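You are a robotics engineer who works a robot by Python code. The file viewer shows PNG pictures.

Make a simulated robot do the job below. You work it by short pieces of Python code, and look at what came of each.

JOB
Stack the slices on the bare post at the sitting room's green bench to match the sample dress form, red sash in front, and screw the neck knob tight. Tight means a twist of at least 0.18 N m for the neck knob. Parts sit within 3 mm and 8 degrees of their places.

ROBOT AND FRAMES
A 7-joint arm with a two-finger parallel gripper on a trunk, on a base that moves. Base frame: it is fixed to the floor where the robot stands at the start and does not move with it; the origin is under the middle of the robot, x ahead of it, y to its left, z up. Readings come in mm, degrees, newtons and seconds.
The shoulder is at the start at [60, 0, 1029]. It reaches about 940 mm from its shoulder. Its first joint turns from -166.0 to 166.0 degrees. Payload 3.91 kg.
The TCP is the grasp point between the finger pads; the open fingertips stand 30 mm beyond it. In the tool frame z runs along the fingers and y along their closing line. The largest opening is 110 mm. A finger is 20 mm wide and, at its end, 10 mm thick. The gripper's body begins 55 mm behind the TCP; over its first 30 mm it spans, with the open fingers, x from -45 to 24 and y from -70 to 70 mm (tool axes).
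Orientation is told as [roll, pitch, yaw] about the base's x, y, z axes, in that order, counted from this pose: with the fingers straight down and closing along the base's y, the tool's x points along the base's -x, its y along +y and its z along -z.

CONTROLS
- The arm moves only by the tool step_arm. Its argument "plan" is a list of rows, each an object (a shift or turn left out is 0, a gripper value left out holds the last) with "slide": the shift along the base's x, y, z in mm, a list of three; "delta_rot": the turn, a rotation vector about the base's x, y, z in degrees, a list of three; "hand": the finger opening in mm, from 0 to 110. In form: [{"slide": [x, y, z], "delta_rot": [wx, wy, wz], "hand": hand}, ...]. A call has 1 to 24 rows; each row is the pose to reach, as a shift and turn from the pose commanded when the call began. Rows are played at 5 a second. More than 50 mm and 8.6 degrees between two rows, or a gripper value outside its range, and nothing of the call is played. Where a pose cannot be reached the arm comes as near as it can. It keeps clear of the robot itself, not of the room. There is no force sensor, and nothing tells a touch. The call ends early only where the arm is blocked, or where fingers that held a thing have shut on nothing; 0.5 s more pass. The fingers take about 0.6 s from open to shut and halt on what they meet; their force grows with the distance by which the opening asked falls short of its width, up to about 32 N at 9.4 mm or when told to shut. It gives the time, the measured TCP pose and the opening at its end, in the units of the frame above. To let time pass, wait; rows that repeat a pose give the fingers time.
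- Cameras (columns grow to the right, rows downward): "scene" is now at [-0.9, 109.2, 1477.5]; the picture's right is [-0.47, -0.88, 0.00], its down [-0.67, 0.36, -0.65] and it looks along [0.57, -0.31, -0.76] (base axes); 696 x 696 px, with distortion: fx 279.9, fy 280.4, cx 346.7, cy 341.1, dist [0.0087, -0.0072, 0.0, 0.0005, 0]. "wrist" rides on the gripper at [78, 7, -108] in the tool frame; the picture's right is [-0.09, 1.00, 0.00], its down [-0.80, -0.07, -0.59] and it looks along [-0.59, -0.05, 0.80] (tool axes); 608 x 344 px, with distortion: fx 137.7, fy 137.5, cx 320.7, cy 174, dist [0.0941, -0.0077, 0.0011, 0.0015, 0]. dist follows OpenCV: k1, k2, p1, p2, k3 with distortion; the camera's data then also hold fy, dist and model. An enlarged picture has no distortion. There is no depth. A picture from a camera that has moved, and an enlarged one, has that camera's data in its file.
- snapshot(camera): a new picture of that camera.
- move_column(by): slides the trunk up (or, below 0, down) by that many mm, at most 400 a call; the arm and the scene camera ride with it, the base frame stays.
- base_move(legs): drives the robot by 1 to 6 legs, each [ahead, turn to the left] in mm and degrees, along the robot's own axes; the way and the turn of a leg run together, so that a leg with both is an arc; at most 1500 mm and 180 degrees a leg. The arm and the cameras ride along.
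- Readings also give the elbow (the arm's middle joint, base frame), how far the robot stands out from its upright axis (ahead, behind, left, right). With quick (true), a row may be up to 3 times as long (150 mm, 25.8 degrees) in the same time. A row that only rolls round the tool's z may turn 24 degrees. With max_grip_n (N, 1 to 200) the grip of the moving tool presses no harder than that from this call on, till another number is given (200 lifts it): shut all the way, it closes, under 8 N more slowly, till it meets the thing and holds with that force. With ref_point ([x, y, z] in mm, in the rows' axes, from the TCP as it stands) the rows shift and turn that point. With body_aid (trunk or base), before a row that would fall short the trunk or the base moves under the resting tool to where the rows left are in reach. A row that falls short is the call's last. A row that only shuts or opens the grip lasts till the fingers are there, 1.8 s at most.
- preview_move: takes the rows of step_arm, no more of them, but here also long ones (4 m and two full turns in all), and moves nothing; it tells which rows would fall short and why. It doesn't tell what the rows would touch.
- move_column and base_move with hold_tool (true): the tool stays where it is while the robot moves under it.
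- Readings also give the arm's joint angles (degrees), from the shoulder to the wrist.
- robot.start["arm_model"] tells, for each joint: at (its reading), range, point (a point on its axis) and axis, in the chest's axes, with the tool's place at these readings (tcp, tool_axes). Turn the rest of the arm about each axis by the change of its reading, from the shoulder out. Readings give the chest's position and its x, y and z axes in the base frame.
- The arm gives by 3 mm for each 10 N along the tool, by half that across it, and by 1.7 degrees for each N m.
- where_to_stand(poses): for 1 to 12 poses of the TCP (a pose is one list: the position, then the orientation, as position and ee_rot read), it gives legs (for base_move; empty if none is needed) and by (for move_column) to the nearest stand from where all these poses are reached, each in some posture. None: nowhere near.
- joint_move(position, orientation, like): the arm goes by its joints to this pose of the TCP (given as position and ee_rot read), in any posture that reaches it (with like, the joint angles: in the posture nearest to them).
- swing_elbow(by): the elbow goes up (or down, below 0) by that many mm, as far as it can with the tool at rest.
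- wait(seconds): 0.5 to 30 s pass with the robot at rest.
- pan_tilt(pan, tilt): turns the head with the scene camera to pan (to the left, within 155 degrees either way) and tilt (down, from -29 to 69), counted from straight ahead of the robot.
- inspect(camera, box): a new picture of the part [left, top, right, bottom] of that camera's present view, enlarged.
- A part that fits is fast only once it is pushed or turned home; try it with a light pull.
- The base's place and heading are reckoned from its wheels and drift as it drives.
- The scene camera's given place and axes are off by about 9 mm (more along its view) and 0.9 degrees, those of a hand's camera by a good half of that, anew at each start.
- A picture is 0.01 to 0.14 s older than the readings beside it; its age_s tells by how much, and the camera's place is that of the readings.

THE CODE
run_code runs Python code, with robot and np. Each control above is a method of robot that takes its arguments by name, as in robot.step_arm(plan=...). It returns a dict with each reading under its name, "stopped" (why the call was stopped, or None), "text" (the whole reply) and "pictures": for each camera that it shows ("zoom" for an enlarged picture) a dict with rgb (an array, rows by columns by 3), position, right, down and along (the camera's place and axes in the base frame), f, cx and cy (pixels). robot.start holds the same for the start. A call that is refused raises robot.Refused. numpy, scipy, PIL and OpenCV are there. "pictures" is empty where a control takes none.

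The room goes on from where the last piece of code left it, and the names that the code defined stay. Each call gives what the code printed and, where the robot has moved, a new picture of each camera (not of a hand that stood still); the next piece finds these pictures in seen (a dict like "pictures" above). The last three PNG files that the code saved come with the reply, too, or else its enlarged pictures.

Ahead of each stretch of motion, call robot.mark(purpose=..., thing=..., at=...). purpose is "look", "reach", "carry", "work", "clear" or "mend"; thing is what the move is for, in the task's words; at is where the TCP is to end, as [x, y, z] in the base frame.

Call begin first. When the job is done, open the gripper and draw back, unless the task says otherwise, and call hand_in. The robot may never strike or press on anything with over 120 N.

Request:
begin()

```text
The code runs in /workdir/runs/start0.
time_s: 0.0
position: [191.8, -279.0, 1086.8]
ee_rot: [-0.1, 0.0, 0.0]
finger_gap: 109.8
joint angles: [17.6, -12.5, -40.7, 125.0, -9.0, 64.8, -53.8]
elbow: [1.4, -9.0, 1405.3]
trunk travel left (down, up): [-474.0, 136.0]
robot x, y, heading: [-2.3, -0.6, 0.1]
stands out: [250.0, 250.0, 258.0, 349.0]
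chest position: [-0.3, 0.4, 1027.8]
chest axes: [[1.0, 0.0, 0.0], [0.0, 1.0, 0.0], [0.0, 0.0, 1.0]]
head pan, tilt: [-28.3, 49.3]
at 0 s; pictures: scene, wrist
```

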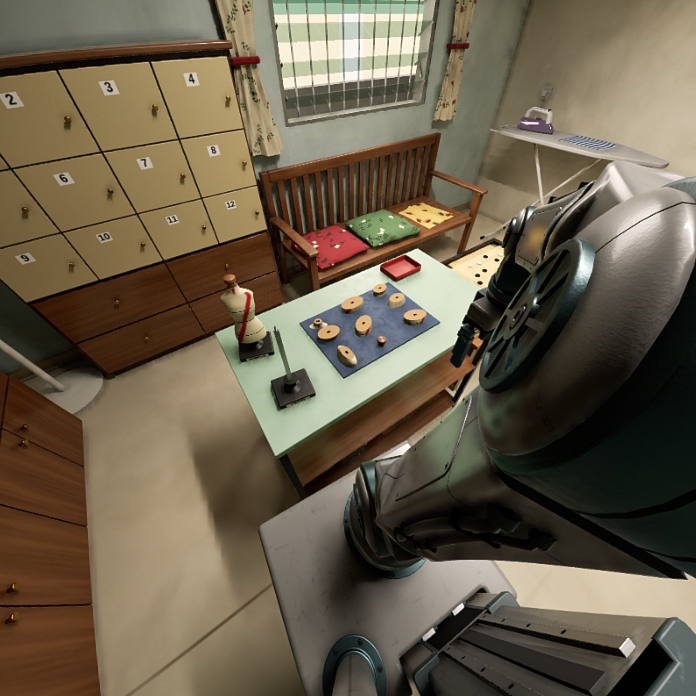

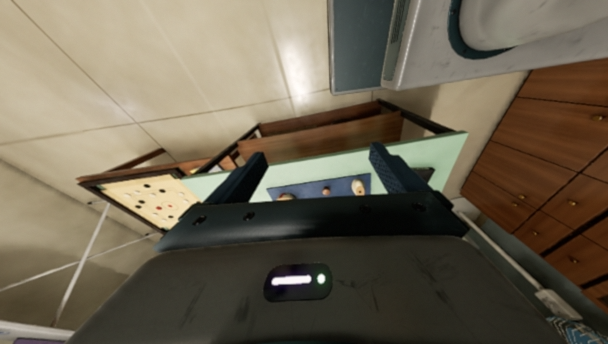

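```python
print(robot.start.keys())
print(robot.start['arm_model'])
r=robot.inspect(camera='scene',box=[290,270,450,390])
print(r['text'])
print({k:v for k,v in r['pictures']['zoom'].items() if k!='rgb'}, r['pictures']['zoom']['rgb'].shape)
z_mat=r['pictures']['zoom']
r=robot.inspect(camera='scene',box=[200,265,320,385])
z_s=r['pictures']['zoom']
r=robot.inspect(camera='scene',box=[235,310,350,425])
z_p=r['pictures']['zoom']
```

```text
dict_keys(['stopped', 'text', 'time_s', 'position', 'ee_rot', 'finger_gap', 'joint angles', 'elbow', 'trunk travel left (down, up)', 'robot x, y, heading', 'stands out', 'chest position', 'chest axes', 'head pan, tilt', 'pictures', 'arm_model'])
{'at': [17.62, -12.49, -40.69, 124.99, -8.97, 64.82, -53.78], 'range': [[-164.0, 164.0], [-84.0, 118.0], [-147.0, 147.0], [2.0, 147.0], [-164.0, 164.0], [-115.0, 115.0], [-172.0, 172.0]], 'point': [[60.0, 0.0, -159.9], [60.0, 0.0, 0.1], [36.5, 7.5, 111.4], [0.9, -7.1, 377.3], [65.4, -105.2, 363.4], [192.6, -279.0, 262.1], [192.6, -279.0, 192.1]], 'axis': [[0.0, 0.0, -1.0], [0.3026, 0.9531, 0.0], [-0.2062, 0.0655, 0.9763], [0.8362, 0.53, 0.141], [0.5346, -0.7302, -0.4255], [0.8069, 0.5908, -0.0001], [-0.0001, 0.0, -1.0]], 'slides': [False, False, False, False, False, False, False], 'tcp': [192.6, -279.0, 57.1], 'tool_axes': [[-1.0, 0.0001, 0.0001], [0.0001, 1.0, 0.0], [-0.0001, 0.0, -1.0]]}
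4.35 times; it has an f, cx and cy of its own
{'position': array([-9.0000e-01,  1.0920e+02,  1.4775e+03]), 'right': array([-0.4745, -0.8803,  0.    ]), 'down': array([-0.6671,  0.3596, -0.6525]), 'along': array([ 0.5744, -0.3096, -0.7578]), 'f': 1218.4, 'cx': 246.9, 'cy': 396.0, 'age_s': 0.112} (696, 696, 3)
at 0 s; pictures: 002_zoom.png, 003_zoom.png, 004_zoom.png
```

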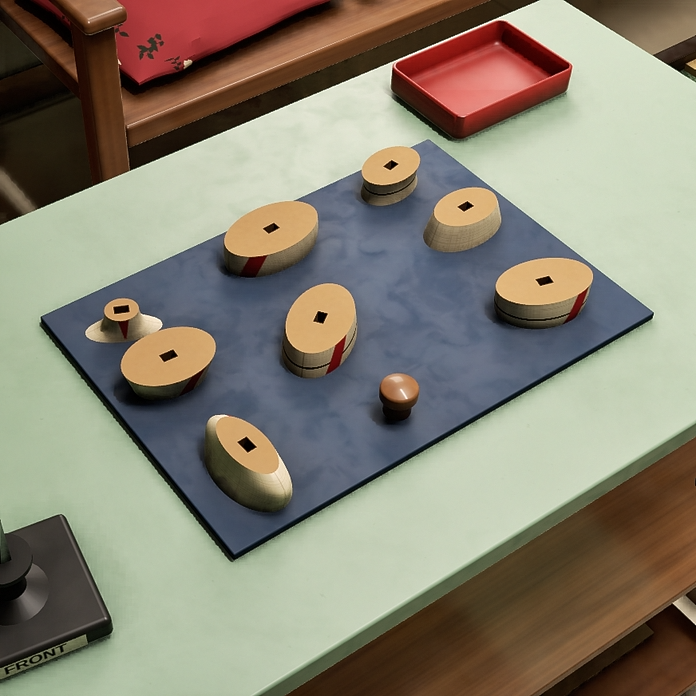

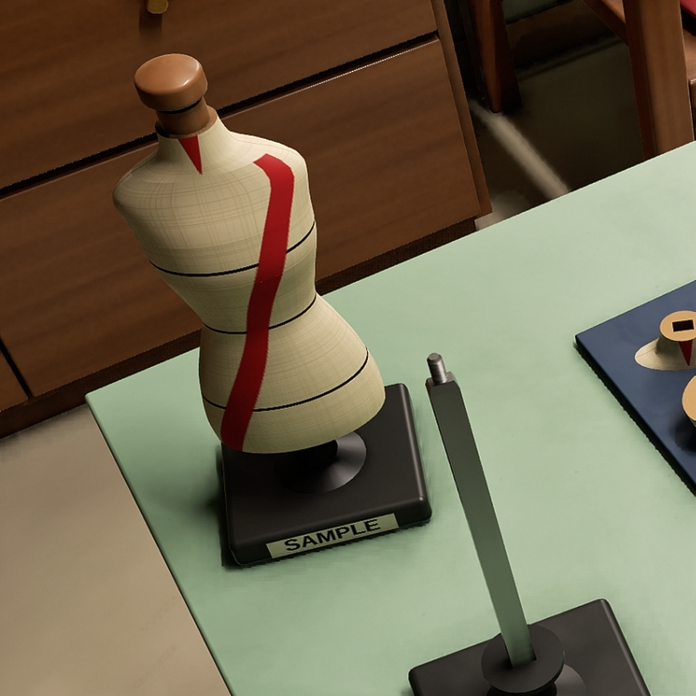

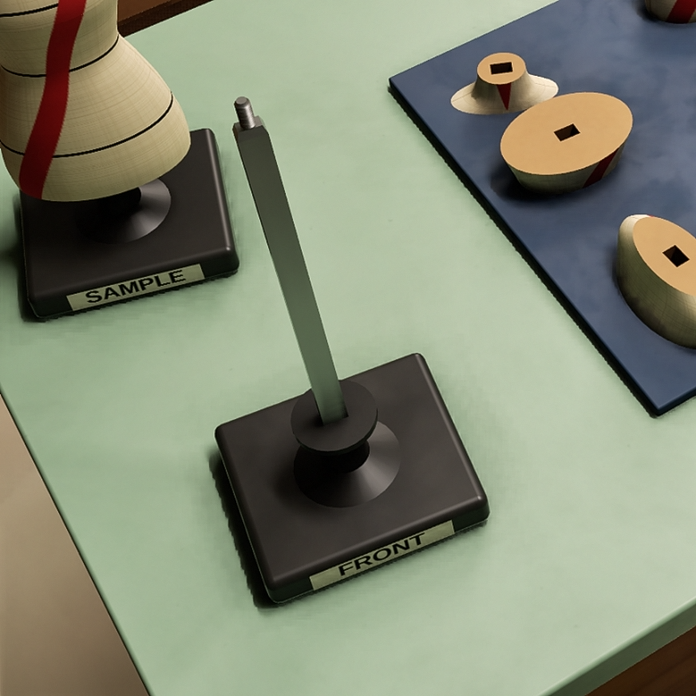

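```python
from PIL import Image
import cv2, pickle
Z={}
def zoom(name,box,cam='scene'):
    r=robot.inspect(camera=cam,box=box)
    Z[name]=r['pictures']['zoom']
    return Z[name]
zoom('a',[300,305,370,375])
zoom('b',[330,280,400,350])
zoom('c',[362,270,432,340])
print({k:v for k,v in Z['a'].items() if k!='rgb'})
```

```text
{'position': array([-9.0000e-01,  1.0920e+02,  1.4775e+03]), 'right': array([-0.4745, -0.8803,  0.    ]), 'down': array([-0.6671,  0.3596, -0.6525]), 'along': array([ 0.5744, -0.3096, -0.7578]), 'f': 2785.5, 'cx': 464.5, 'cy': 358.8, 'age_s': 0.112}
at 0 s; pictures: 005_zoom.png, 006_zoom.png, 007_zoom.png
```

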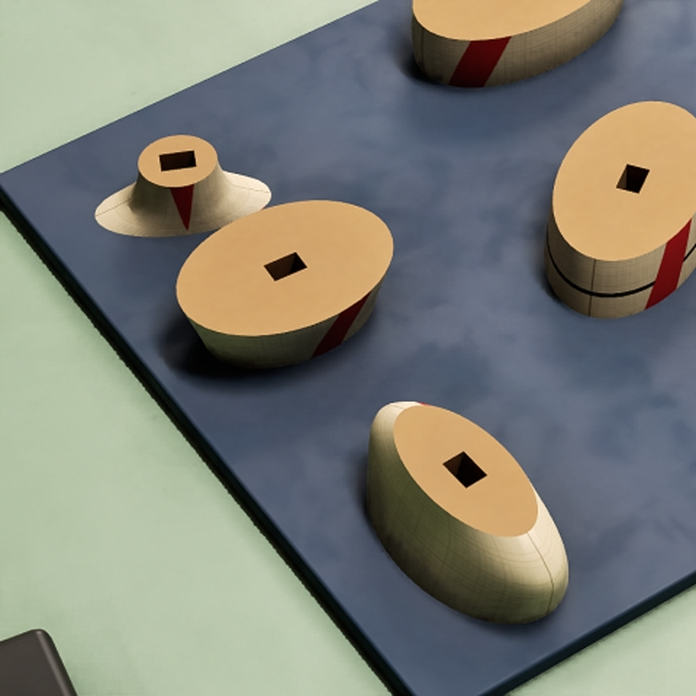

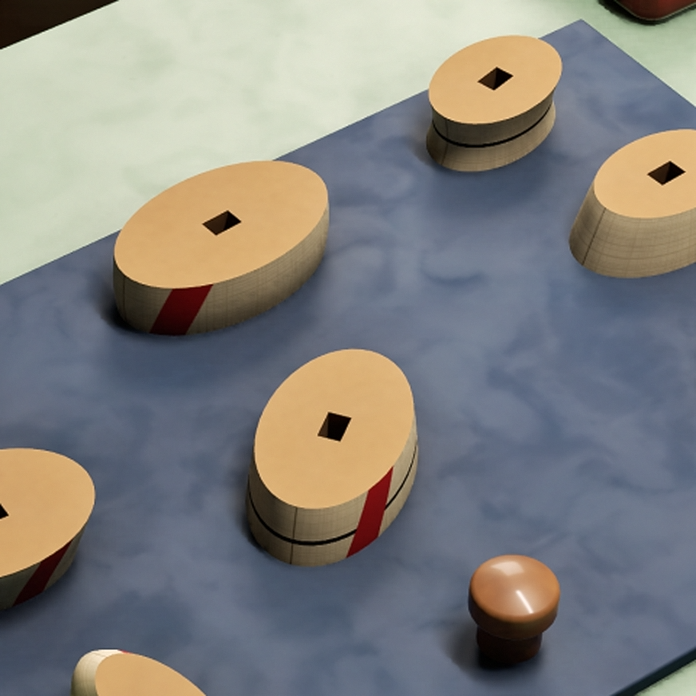

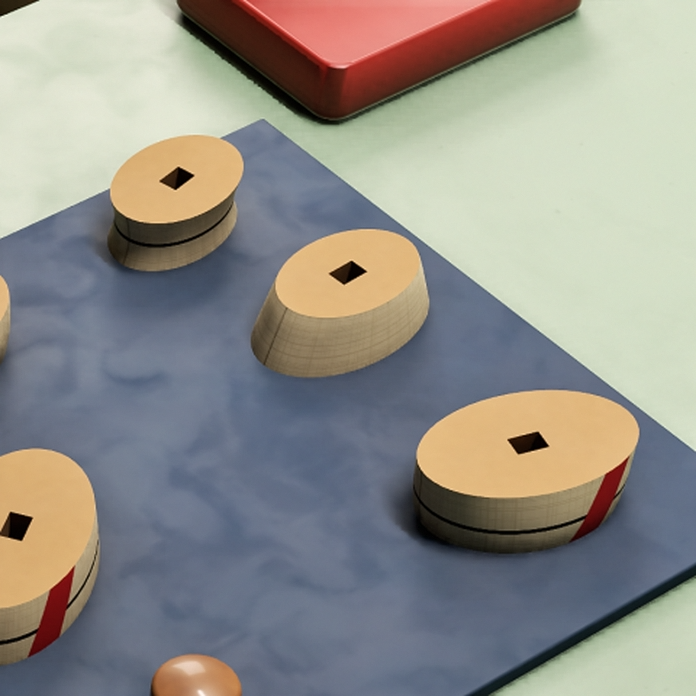

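```python
zoom('w1',[260,150,380,218],'wrist')
zoom('w2',[390,110,490,200],'wrist')
zoom('d',[240,400,320,480])
for k in ['w1','w2']:
    print({kk:v for kk,v in Z[k].items() if kk!='rgb'},Z[k]['rgb'].shape)
print({kk:v for kk,v in robot.start['pictures']['wrist'].items() if kk!='rgb'})
print({kk:v for kk,v in robot.start['pictures']['scene'].items() if kk!='rgb'})
```

```text
{'position': array([ 114.2, -273.5, 1193.2]), 'right': array([0.0892, 0.996 , 0.0015]), 'down': array([ 0.8004, -0.0725,  0.595 ]), 'along': array([ 0.5928, -0.0519, -0.8037]), 'f': 704.3, 'cx': 307.8, 'cy': 122.5, 'age_s': 0.131} (346, 608, 3)
{'position': array([ 114.2, -273.5, 1193.2]), 'right': array([0.0892, 0.996 , 0.0015]), 'down': array([ 0.8004, -0.0725,  0.595 ]), 'along': array([ 0.5928, -0.0519, -0.8037]), 'f': 547.1, 'cx': -131.4, 'cy': 245.0, 'age_s': 0.131} (346, 608, 3)
{'position': array([ 114.2, -273.5, 1193.2]), 'right': array([0.0892, 0.996 , 0.0015]), 'down': array([ 0.8004, -0.0725,  0.595 ]), 'along': array([ 0.5928, -0.0519, -0.8037]), 'f': 137.7, 'cx': 320.7, 'cy': 174.0, 'fy': 137.5, 'dist': array([ 0.0941, -0.0077,  0.0011,  0.0015,  0.    ]), 'model': 'radial', 'age_s': 0.131}
{'position': array([-9.0000e-01,  1.0920e+02,  1.4775e+03]), 'right': array([-0.4745, -0.8803,  0.    ]), 'down': array([-0.6671,  0.3596, -0.6525]), 'along': array([ 0.5744, -0.3096, -0.7578]), 'f': 279.9, 'cx': 346.7, 'cy': 341.1, 'fy': 280.4, 'dist': array([ 0.0087, -0.0072,  0.    ,  0.0005,  0.    ]), 'model': 'radial', 'age_s': 0.112}
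at 0 s; pictures: 008_zoom.png, 009_zoom.png, 010_zoom.png
```

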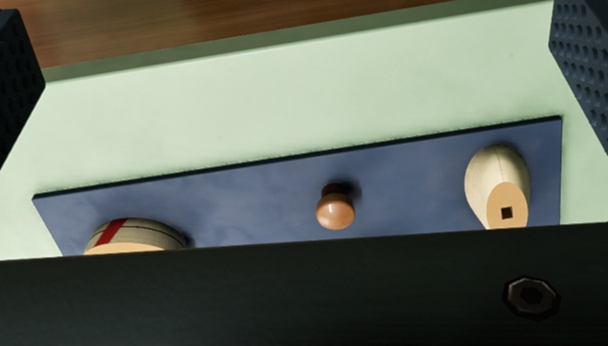

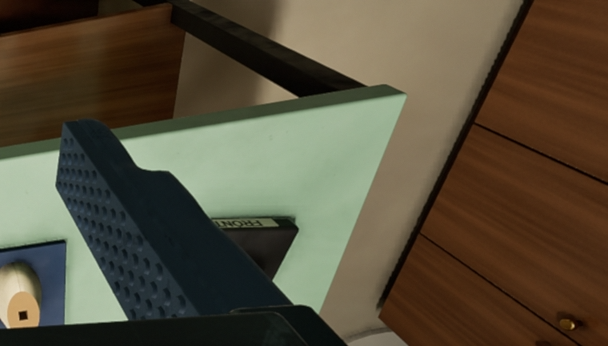

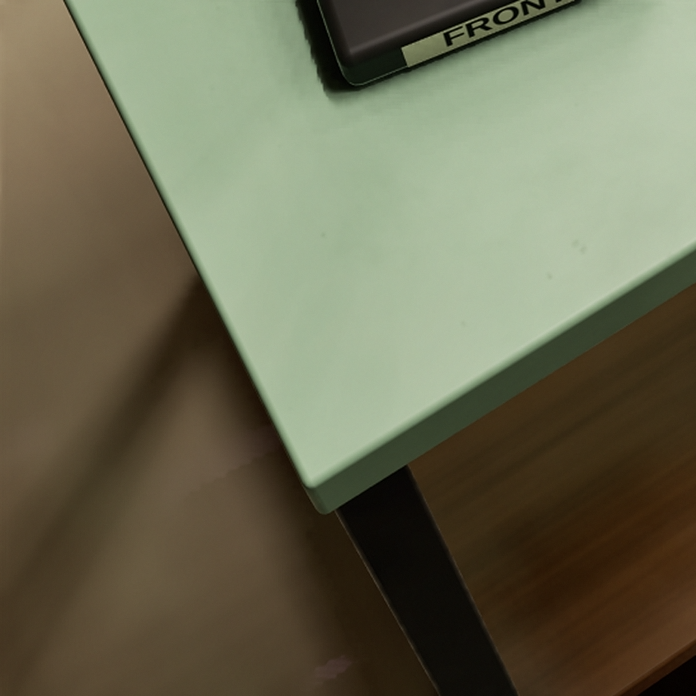

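```python
Z['mat']=z_mat;Z['s']=z_s;Z['p']=z_p
def ray(p,u,v):
    if 'dist' in p:
        K=np.array([[p['f'],0,p['cx']],[0,p['fy'],p['cy']],[0,0,1]])
        x,y=cv2.undistortPointsIter(np.array([[[u,v]]],float),K,np.array(p['dist']),None,None,(3,100,1e-9))[0,0]
    else:
        x=(u-p['cx'])/p['f'];y=(v-p['cy'])/p['f']
    d=x*np.array(p['right'])+y*np.array(p['down'])+np.array(p['along'])
    return np.array(p['position'],float),d/np.linalg.norm(d)
def onz(p,u,v,z):
    o,d=ray(p,u,v);return o+d*(z-o[2])/d[2]
def tri(obs):
    A=np.zeros((3,3));b=np.zeros(3);R=[]
    for p,u,v in obs:
        o,d=ray(p,u,v);M=np.eye(3)-np.outer(d,d);A+=M;b+=M@o;R.append((o,M))
    X=np.linalg.solve(A,b)
    return X,[round(float(np.linalg.norm(M@(X-o))),1) for o,M in R]
np.set_printoptions(precision=2,suppress=True,linewidth=160)
print('mat near-left',tri([(Z['mat'],233,554),(Z['w1'],562,119)]))
print('mat near-right',tri([(Z['mat'],654,314),(Z['w1'],32,198)]))
print('knob',tri([(Z['mat'],399,385),(Z['w1'],335,215)]))
print('C hole',tri([(Z['mat'],247,444),(Z['w1'],507,212)]))
print('table corner',tri([(Z['d'],308,486),(Z['w2'],405,94)]))
```

```text
mat near-left (array([ 430.13, -109.48,  764.23]), [11.8, 11.8])
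mat near-right (array([ 457.82, -512.86,  783.47]), [10.8, 10.8])
knob (array([ 484.15, -282.04,  795.63]), [11.0, 11.0])
C hole (array([ 486.99, -152.86,  800.  ]), [12.1, 12.1])
table corner (array([309.97, 152.18, 754.03]), [11.8, 11.8])
at 0 s; pictures: none, as the robot has not moved
```

```python
zt=760
for n,(u,v) in dict(A=(121,309),B=(168,355),C=(247,444),D=(320,317),E=(271,228),F=(391,165),G=(465,206),H=(544,281),K=(399,385)).items():
    print(n,onz(Z['mat'],u,v,zt+32))
for uv in [(233,554),(654,314),(428,140),(41,318)]: print('mat',onz(Z['mat'],*uv,zt+4))
for uv in [(216,428),(421,352),(489,505),(273,590)]: print('base',onz(Z['p'],*uv,zt+15))
print('collar',onz(Z['p'],334,415,zt+55))
for z in [950,1000,1050]: print('tip',onz(Z['p'],241,101,z))
zoom('tip',[262,318,290,346])
zoom('grip',[440,290,520,380])
zoom('samp',[210,270,290,350])
```

```text
A [ 645.91 -126.28  792.  ]
B [ 583.74 -137.39  792.  ]
C [ 478.62 -149.34  792.  ]
D [ 563.59 -260.36  792.  ]
E [ 673.48 -277.36  792.  ]
F [ 696.13 -411.76  792.  ]
G [ 619.23 -437.55  792.  ]
H [ 512.73 -440.41  792.  ]
K [ 474.26 -276.2   792.  ]
mat [ 416.91 -105.02  764.  ]
mat [ 459.6  -518.39  764.  ]
mat [ 739.42 -483.95  764.  ]
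mat [693.93 -74.01 764.  ]
base [502.35  92.72 775.  ]
base [496.77 -12.83 775.  ]
base [400.13  -6.94 775.  ]
base [406.55  97.51 775.  ]
collar [454.62  43.34 815.  ]
tip [531.38  34.66 950.  ]
tip [ 480.93   41.72 1000.  ]
tip [ 430.47   48.79 1050.  ]
at 0 s; pictures: 011_zoom.png, 012_zoom.png, 013_zoom.png
```

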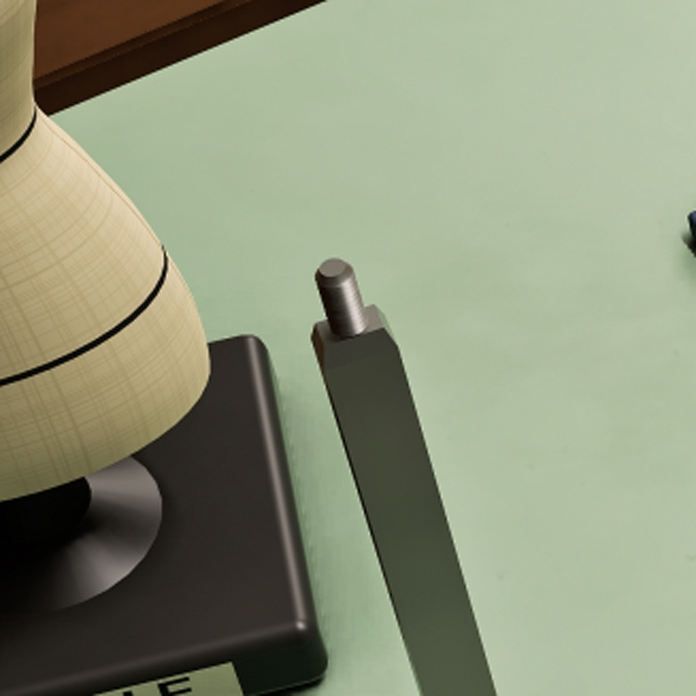

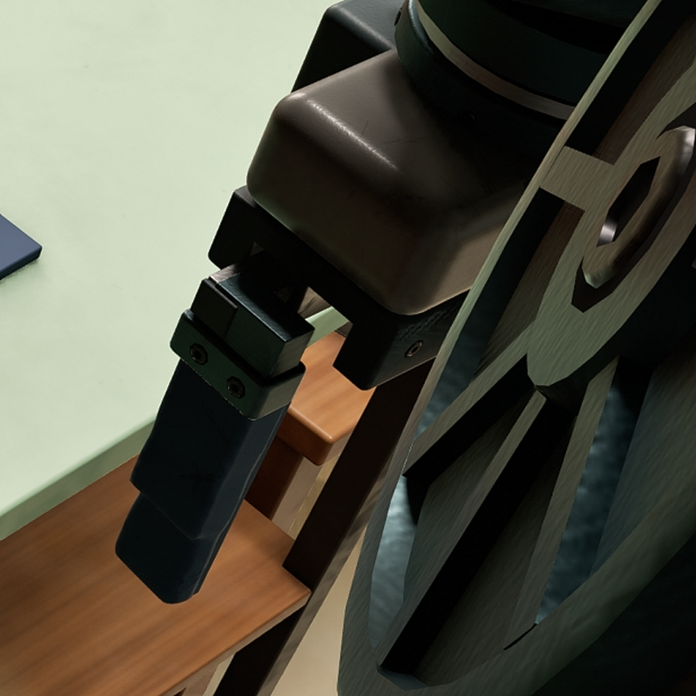

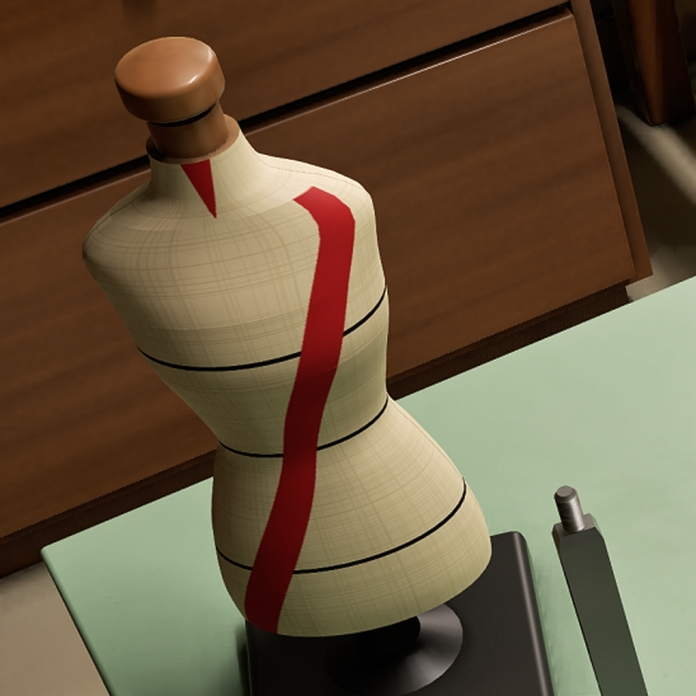

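```python
from scipy.spatial.transform import Rotation as Rot
from scipy.optimize import least_squares
from scipy import ndimage as ndi
def proj(p,X):
    X=np.atleast_2d(X).astype(float)-np.array(p['position'])
    x=X@np.array(p['right']);y=X@np.array(p['down']);z=X@np.array(p['along'])
    x=x/z;y=y/z
    if 'dist' in p:
        k1,k2,p1,p2,k3=p['dist'];r2=x*x+y*y;g=1+k1*r2+k2*r2*r2+k3*r2**3
        x,y=x*g+2*p1*x*y+p2*(r2+2*x*x),y*g+p1*(r2+2*y*y)+2*p2*x*y
        return np.c_[x*p['f']+p['cx'],y*p['fy']+p['cy']]
    return np.c_[x*p['f']+p['cx'],y*p['f']+p['cy']]
S0={n:onz(Z['mat'],u,v,792) for n,(u,v) in dict(A=(121,309),B=(168,355),C=(247,444),D=(320,317),E=(271,228),F=(391,165),G=(465,206),H=(544,281),K=(399,385)).items()}
sc0=robot.start['pictures']['scene']
tiles=[]
for n,X in S0.items():
    u,v=proj(sc0,X-[0,0,8])[0]
    p=zoom('s0'+n,[int(u-16),int(v-16),int(u-16)+32,int(v-16)+32])
    im=cv2.resize(p['rgb'],(464,464),interpolation=cv2.INTER_AREA);cv2.putText(im,n,(10,30),0,1,(255,255,0),2);tiles.append(im)
Image.fromarray(np.vstack([np.hstack(tiles[i*3:i*3+3]) for i in range(3)])).save('tiles.png')
```

```text
at 0 s; pictures: tiles.png
```

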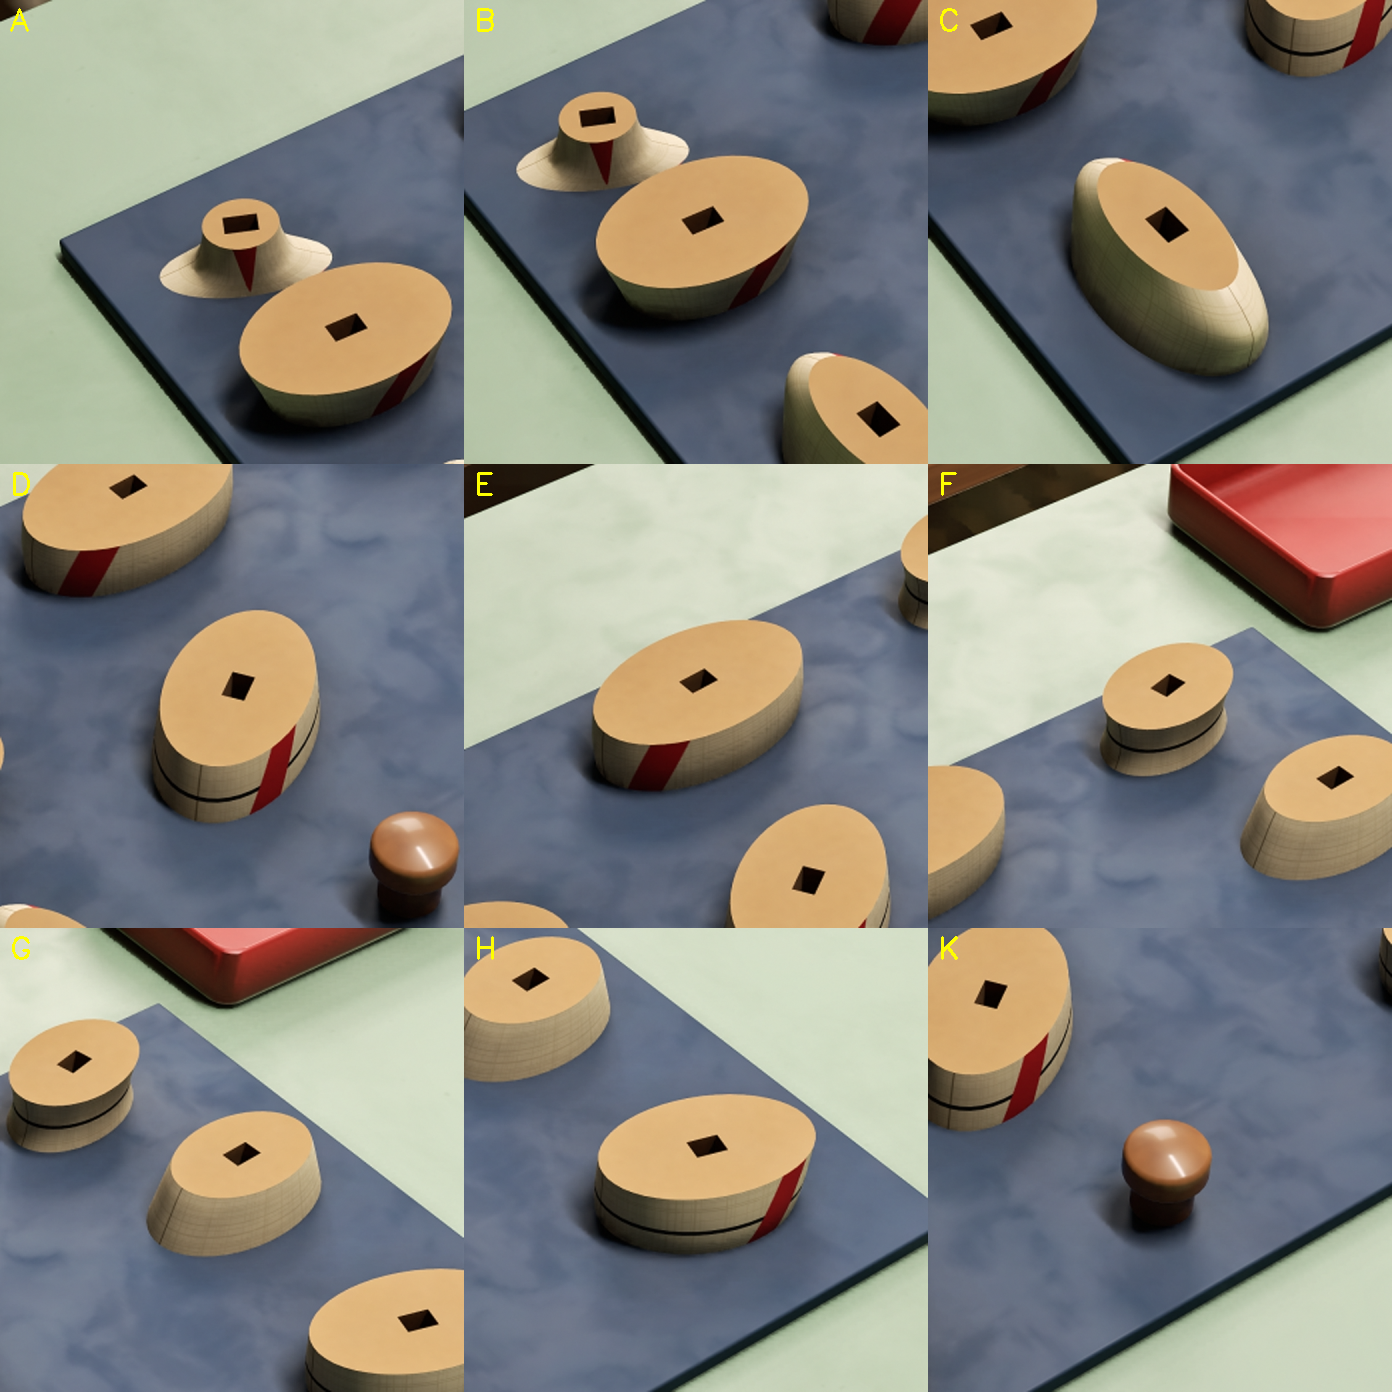

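```python
def onz_many(p,uv,z):
    uv=np.asarray(uv,float)
    d=((uv[:,0]-p['cx'])/p['f'])[:,None]*p['right']+((uv[:,1]-p['cy'])/p['f'])[:,None]*p['down']+p['along']
    return p['position']+d*((z-p['position'][2])/d[:,2])[:,None]
def samp(img,uv):
    return ndi.map_coordinates(img,[uv[...,1],uv[...,0]],order=1,mode='nearest')
def face(p,X,tol=22):
    """segment tan top face around predicted point X, return outer contour and hole contour (px)"""
    im=cv2.GaussianBlur(p['rgb'],(0,0),1.0).astype(float)
    hsv=cv2.cvtColor(im.astype(np.uint8),cv2.COLOR_RGB2HSV)
    a=np.linspace(0,2*np.pi,40,endpoint=False)
    ring=proj(p,X+np.c_[10*np.cos(a),10*np.sin(a),0*a])
    col=np.median(np.stack([samp(im[...,c],ring) for c in range(3)],1),0)
    m=(np.linalg.norm(im-col,axis=2)<tol)
    m=ndi.binary_opening(m,iterations=2)
    lab,n=ndi.label(m)
    ri=np.clip(ring.round().astype(int),0,[im.shape[1]-1,im.shape[0]-1])
    l=lab[ri[:,1],ri[:,0]];l=np.bincount(l[l>0]).argmax()
    m=lab==l;f=ndi.binary_fill_holes(m);h=f&~m
    lab,n=ndi.label(h);h=lab==(np.bincount(lab[lab>0]).argmax())
    co=max(cv2.findContours(f.astype(np.uint8),0,1)[0],key=len)[:,0].astype(float)
    ch=max(cv2.findContours(h.astype(np.uint8),0,1)[0],key=len)[:,0].astype(float)
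    return co,ch,col
F0={}
for n in 'ABCDEFGH':
    p=Z['s0'+n];co,ch,col=face(p,S0[n])
    Po=onz_many(p,co,792)[:,:2];Ph=onz_many(p,ch,792)[:,:2]
    e=cv2.fitEllipse(Po.astype(np.float32));r=cv2.minAreaRect(Ph.astype(np.float32))
    F0[n]=(e,r)
    print(n,'ell c',np.round(e[0],1),'ax',np.round(e[1],1),'long dir',round((e[2]+90)%180,1),'| hole',np.round(r[0],1),np.round(r[1],1),round(r[2],1),col)
print(Z['s0A']['f'])
```

```text
A ell c [ 645.5 -126.4] ax [23.9 26.7] long dir 72.7 | hole [ 645.6 -126.4] [13.   9.4] 71.7 [212.   167.08 111.  ]
B ell c [ 583.1 -137.4] ax [54.3 75.7] long dir 91.9 | hole [ 583.1 -137.4] [ 9.1 13. ] 2.3 [209.   163.37 108.  ]
C ell c [ 478.3 -149.1] ax [29.9 61.9] long dir 9.5 | hole [ 478.4 -149.1] [13.1  9.2] 8.9 [211.   167.   110.06]
D ell c [ 563.2 -260.6] ax [50.3 78.9] long dir 130.2 | hole [ 563.3 -260.6] [ 9.1 13.3] 41.1 [215.54 172.22 115.5 ]
E ell c [ 673.4 -277.5] ax [54.2 89.2] long dir 98.9 | hole [ 673.4 -277.5] [ 9.2 13.2] 9.5 [215.33 172.   115.  ]
F ell c [ 696.3 -411.7] ax [42.  61.4] long dir 107.5 | hole [ 696.3 -411.7] [ 9.1 13.4] 19.4 [221.64 180.38 124.  ]
G ell c [ 618.7 -437.8] ax [41.  62.1] long dir 98.2 | hole [ 618.9 -437.8] [ 9.2 13.3] 9.9 [223.83 182.87 126.  ]
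H ell c [ 512.8 -441. ] ax [49.3 82.8] long dir 80.2 | hole [ 512.9 -441. ] [13.3  9.4] 80.5 [223.14 182.51 126.31]
4088.8
at 0 s; pictures: none, as the robot has not moved
```

```python
from scipy.spatial.transform import Slerp
from scipy.interpolate import PchipInterpolator, CubicSpline
def RT(psi,th):
    p,t=np.radians([psi,th])
    z=np.array([np.sin(t)*np.cos(p),np.sin(t)*np.sin(p),-np.cos(t)]);x=np.array([np.cos(t)*np.cos(p),np.cos(t)*np.sin(p),np.sin(t)])
    return np.c_[x,np.cross(z,x),z]
R0=RT(180,0)
def rpy(R): return Rot.from_matrix(R@R0.T).as_euler('xyz',degrees=True)
def Rof(e): return Rot.from_euler('xyz',e,degrees=True).as_matrix()@R0
AM=robot.start['arm_model']
def fk(q,chest=np.array([0,0,1029.])):
    T=np.eye(4);pts=[]
    for i in range(7):
        a=np.array(AM['axis'][i]);p=np.array(AM['point'][i])
        pts.append((T@np.r_[p,1])[:3]+chest)
        R=Rot.from_rotvec(a/np.linalg.norm(a)*np.radians(q[i]-AM['at'][i])).as_matrix()
        M=np.eye(4);M[:3,:3]=R;M[:3,3]=p-R@p;T=T@M
    return (T@np.r_[AM['tcp'],1])[:3]+chest,T[:3,:3]@np.array(AM['tool_axes']).T,np.array(pts)
CMD=dict(w=np.array([192.6,-279.,1086.,180.,0.]),hand=110.)
def rows_for(ws,start=None,step=42,ang=7.5,hand=None,ease=True,nmin=1):
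    """ws: list of [x,y,z,psi,theta]; smooth path through them"""
    w0=CMD['w'] if start is None else np.array(start,float)
    W=np.vstack([w0,np.array(ws,float)])
    def cost(a,b): return max(np.linalg.norm(a[:3]-b[:3])/step,np.degrees(Rot.from_matrix(RT(*a[3:])@RT(*b[3:]).T).magnitude())/ang,1e-6)
    s=np.r_[0,np.cumsum([cost(W[i],W[i+1]) for i in range(len(W)-1)])]
    f=PchipInterpolator(s,W);ss=np.linspace(0,s[-1],300);D=f(ss)
    c=np.r_[0,np.cumsum([cost(D[i],D[i+1]) for i in range(len(D)-1)])]
    n=max(nmin,int(np.ceil(c[-1]+(1.0 if ease and c[-1]>1 else 0))))
    wt=np.ones(n)
    if ease and n>2: wt[0]=wt[-1]=0.5
    t=np.cumsum(wt)/wt.sum()*c[-1]
    P=f(np.interp(t,c,ss));P[-1]=W[-1]
    rows=[]
    for i,w in enumerate(P):
        r=dict(slide=[float(x) for x in (w[:3]-w0[:3])],delta_rot=[float(x) for x in Rot.from_matrix(RT(*w[3:])@RT(*w0[3:]).T).as_rotvec(degrees=True)])
        if hand is not None: r['hand']=float(hand)
        rows.append(r)
    return rows,P
rows,P=rows_for([[560,-260,960,262,38],[668,-245,850,279,50],[671,-262,790,279,50]])
print(len(rows));r=robot.preview_move(plan=rows);print(r['text'])
poses=[[671,-262,790,279,50],[456,60,840,266.5,50],[456,60,1070,266.5,50],[454,30,840,86.5,50],[454,30,1070,86.5,50],[691,-396,790,288,50],[616,-422,790,278,50],[584,-153,790,92,50]]
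for w in poses:
    r=robot.where_to_stand(poses=[list(map(float,w[:3]))+list(map(float,rpy(RT(*w[3:]))))]);print(w,r['text'])
```

```text
19
every row is in reach
[671, -262, 790, 279, 50] legs: []
by: -100.0
[456, 60, 840, 266.5, 50] legs: []
by: 0.0
[456, 60, 1070, 266.5, 50] legs: []
by: 0.0
[454, 30, 840, 86.5, 50] legs: []
by: 0.0
[454, 30, 1070, 86.5, 50] legs: []
by: 0.0
[691, -396, 790, 288, 50] legs: [[0.0, -90.0], [150.0, 0.0], [0.0, 90.0]]
by: -100.0
[616, -422, 790, 278, 50] legs: [[0.0, -90.0], [75.0, 0.0], [0.0, 90.0]]
by: 0.0
[584, -153, 790, 92, 50] legs: [[0.0, -90.0], [75.0, 0.0], [0.0, 90.0]]
by: 0.0
at 0 s; pictures: scene, wrist
```

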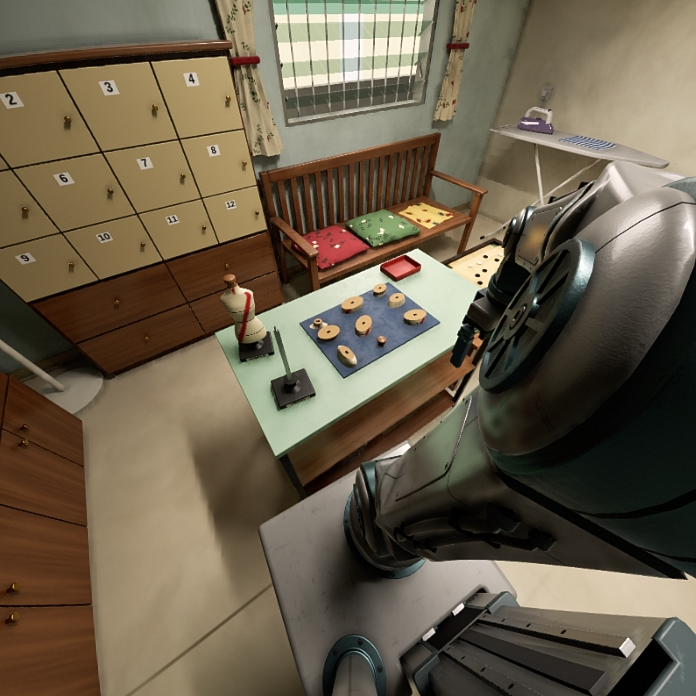

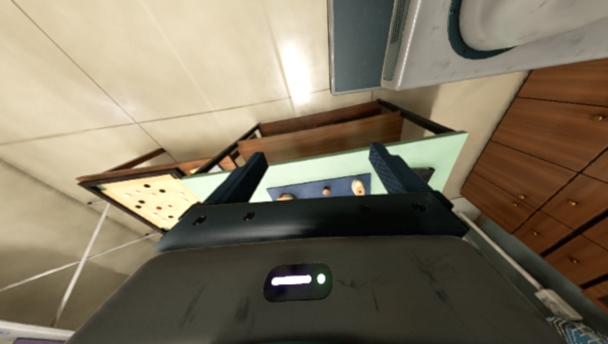

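```python
LO=np.array(AM['range'])[:,0];HI=np.array(AM['range'])[:,1]
def ik(pos,R,q0,chest=np.array([0,0,1029.]),wreg=0.02):
    def res(q):
        p,Rq,pts=fk(q,chest)
        return np.r_[p-pos,Rot.from_matrix(Rq@R.T).as_rotvec(degrees=True)*4,wreg*(q-q0),0.03*q[2]]
    s=least_squares(res,np.clip(q0,LO+.1,HI-.1),bounds=(LO,HI))
    return s.x,np.linalg.norm(s.fun[:6])
def follow(ws,q,w0,chest=np.array([0,0,1029.]),verbose=True):
    for w in ws:
        _,P=rows_for([w],start=w0,step=80,ang=15,ease=False);em=0
        for x in P:
            q,e=ik(x[:3],RT(*x[3:]),q,chest);em=max(em,e)
        if verbose: print(np.array(w),'q',q.round(0),'err',round(em,1),'elbow',fk(q,chest)[2][3].round(0))
        w0=np.array(w,float)
    return q
q0=np.array(AM['at'])
for ws in [[[668,-245,850,279,50],[671,-262,790,279,50],[600,-100,1080,270,50],[456,60,1070,266.5,50],[456,60,840,266.5,50]],
           [[691,-396,850,288,50],[691,-396,790,288,50],[650,-350,900,270,50],[480,-200,1000,180,50],[454,30,1070,86.5,50],[454,30,840,86.5,50]],
           [[616,-422,790,278,50]],[[584,-153,900,92,50],[584,-153,790,92,50]],[[513,-425,790,260,50]],[[513,-455,790,80,50]]]:
    follow(ws,q0,CMD['w'])
    rows,P=rows_for(ws,step=130,ang=25,ease=False)
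    print(len(rows),robot.preview_move(plan=rows[:24])['text']);print()
```

```text
[ 668 -245  850  279   50] q [  7.  54.  -2.  84. -70.  49. -55.] err 0.0 elbow [ 388.  -44. 1220.]
[ 671 -262  790  279   50] q [  9.  62.  -2.  81. -74.  47. -51.] err 0.0 elbow [ 408.  -57. 1176.]
[ 600 -100 1080  270   50] q [ -5.  29.   1.  89. -52.  77. -64.] err 0.0 elbow [ 276.   20. 1344.]
[ 456.    60.  1070.   266.5   50. ] q [-26.  18.   2. 108. -41.  87. -43.] err 0.0 elbow [ 198.   70. 1378.]
[456.   60.  840.  266.5  50. ] q [-28.  43.  -0. 114. -46.  64. -22.] err 0.0 elbow [ 314.  137. 1279.]
12 every row is in reach

[ 691 -396  850  288   50] q [ 21.  60.  -3.  72. -74.  35. -71.] err 0.0 elbow [ 383. -128. 1188.]
[ 691 -396  790  288   50] q [ 21.  66.  -3.  70. -79.  34. -64.] err 0.0 elbow [ 397. -134. 1148.]
[ 650 -350  900  270   50] q [ 18.  53.   1.  76. -65.  54. -65.] err 0.0 elbow [ 370. -103. 1226.]
[ 480 -200 1000  180   50] q [ 19.  44.  -1.  77. -15. 107. -18.] err 0.0 elbow [ 335.  -93. 1277.]
[ 454.    30.  1070.    86.5   50. ] q [ 18.  11.  -0. 118.  50.  75.  51.] err 0.0 elbow [ 165.  -34. 1395.]
[454.   30.  840.   86.5  50. ] q [ 19.  40.   1. 124.  63.  55.  19.] err 0.0 elbow [ 317.  -88. 1298.]
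16 every row is in reach

[ 616 -422  790  278   50] q [ 24.  62.  -4.  80. -83.  37. -53.] err 0.0 elbow [ 381. -146. 1175.]
5 every row is in reach

[ 584 -153  900   92   50] q [31. 52.  1. 78. 40. 83. 41.] err 0.0 elbow [ 337. -167. 1232.]
[ 584 -153  790   92   50] q [31. 64.  0. 76. 41. 77. 34.] err 0.0 elbow [ 368. -182. 1163.]
6 every row is in reach

[ 513 -425  790  260   50] q [ 27.  57.  -4.  92. -79.  44. -42.] err 0.0 elbow [ 363. -154. 1203.]
4 every row is in reach

[ 513 -455  790   80   50] q [ 56.  92.   4.  12.  32. 109.  48.] err 13.5 elbow [ 276. -311.  976.]
5 would fall short: row 5 (row 5: joint 6 at its end (1 is at the shoulder); short by 25.0 mm and 6.0 degrees; no clear posture reaches the last pose from here; it does with the base 200.0 mm ahead and 0.0 to the left; it does with the tool turned by [-3.0, -19.0, -23.0] degrees about the base axes; with body_aid the robot looks for a place from which the rows are in reach)
at 0 s; pictures: scene, wrist
```

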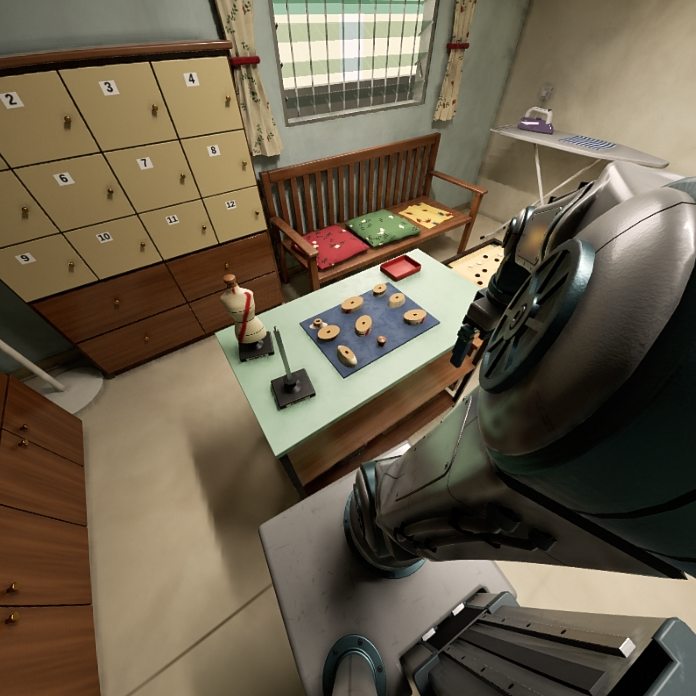

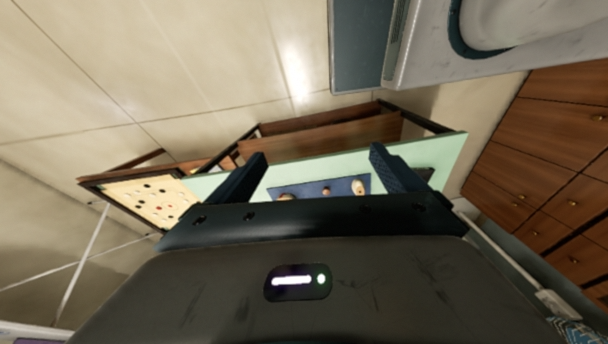

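```python
import time
t=time.time()
def mosaic(cam,box,tw=None,th=None):
    """6x undistorted mosaic of a box of the camera's view"""
    W,H=(696,696) if cam=='scene' else (608,344)
    tw=tw or (116 if cam=='scene' else 101);th=th or (116 if cam=='scene' else 57)
    nx=int(np.ceil((box[2]-box[0]-tw)/(tw*0.88)))+1;ny=int(np.ceil((box[3]-box[1]-th)/(th*0.85)))+1
    T=[]
    for y in np.linspace(box[1],box[3]-th,max(ny,1)):
        for x in np.linspace(box[0],box[2]-tw,max(nx,1)):
            T.append(robot.inspect(camera=cam,box=[int(x),int(y),int(x)+tw,int(y)+th])['pictures']['zoom'])
    f=(279.9 if cam=='scene' else 137.7)*6
    ex=np.array([[(0-p['cx'])/p['f'],(0-p['cy'])/p['f'],(p['rgb'].shape[1]-1-p['cx'])/p['f'],(p['rgb'].shape[0]-1-p['cy'])/p['f']] for p in T])
    x0,y0=ex[:,:2].min(0);x1,y1=ex[:,2:].max(0)
    w,h=int((x1-x0)*f),int((y1-y0)*f);cx,cy=-x0*f,-y0*f
    acc=np.zeros((h,w,3),np.float32);wt=np.zeros((h,w),np.float32)
    for p in T:
        s=f/p['f'];M=np.array([[s,0,cx-s*p['cx']],[0,s,cy-s*p['cy']]])
        hh,ww=p['rgb'].shape[:2]
        m=np.minimum.outer(np.minimum(np.arange(hh),np.arange(hh)[::-1]),np.minimum(np.arange(ww),np.arange(ww)[::-1])).astype(np.float32).clip(0,20)
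        mw=cv2.warpAffine(m,M,(w,h));acc+=cv2.warpAffine(p['rgb'].astype(np.float32),M,(w,h),borderMode=cv2.BORDER_REPLICATE)*mw[...,None];wt+=mw
    out=dict(T[0]);out.update(rgb=(acc/np.maximum(wt,1e-6)[...,None]).clip(0,255).astype(np.uint8),f=f,cx=cx,cy=cy,cam=cam)
    return out
V={}
V['s0']=mosaic('scene',[205,245,480,465])
print(time.time()-t,V['s0']['rgb'].shape)
V['w0']=mosaic('wrist',[200,115,490,215])
print(time.time()-t,V['w0']['rgb'].shape)
for k in ['s0','w0']: V[k]['rd']={kk:v for kk,v in robot.start.items() if kk!='pictures'};V[k]['cmd']=CMD['w'].copy()
Image.fromarray(V['s0']['rgb']).save('s0.png');Image.fromarray(V['w0']['rgb']).save('w0.png')
```

```text
11.245121717453003 (1316, 1646, 3)
16.481861114501953 (594, 1647, 3)
at 0 s; pictures: s0.png, w0.png
```

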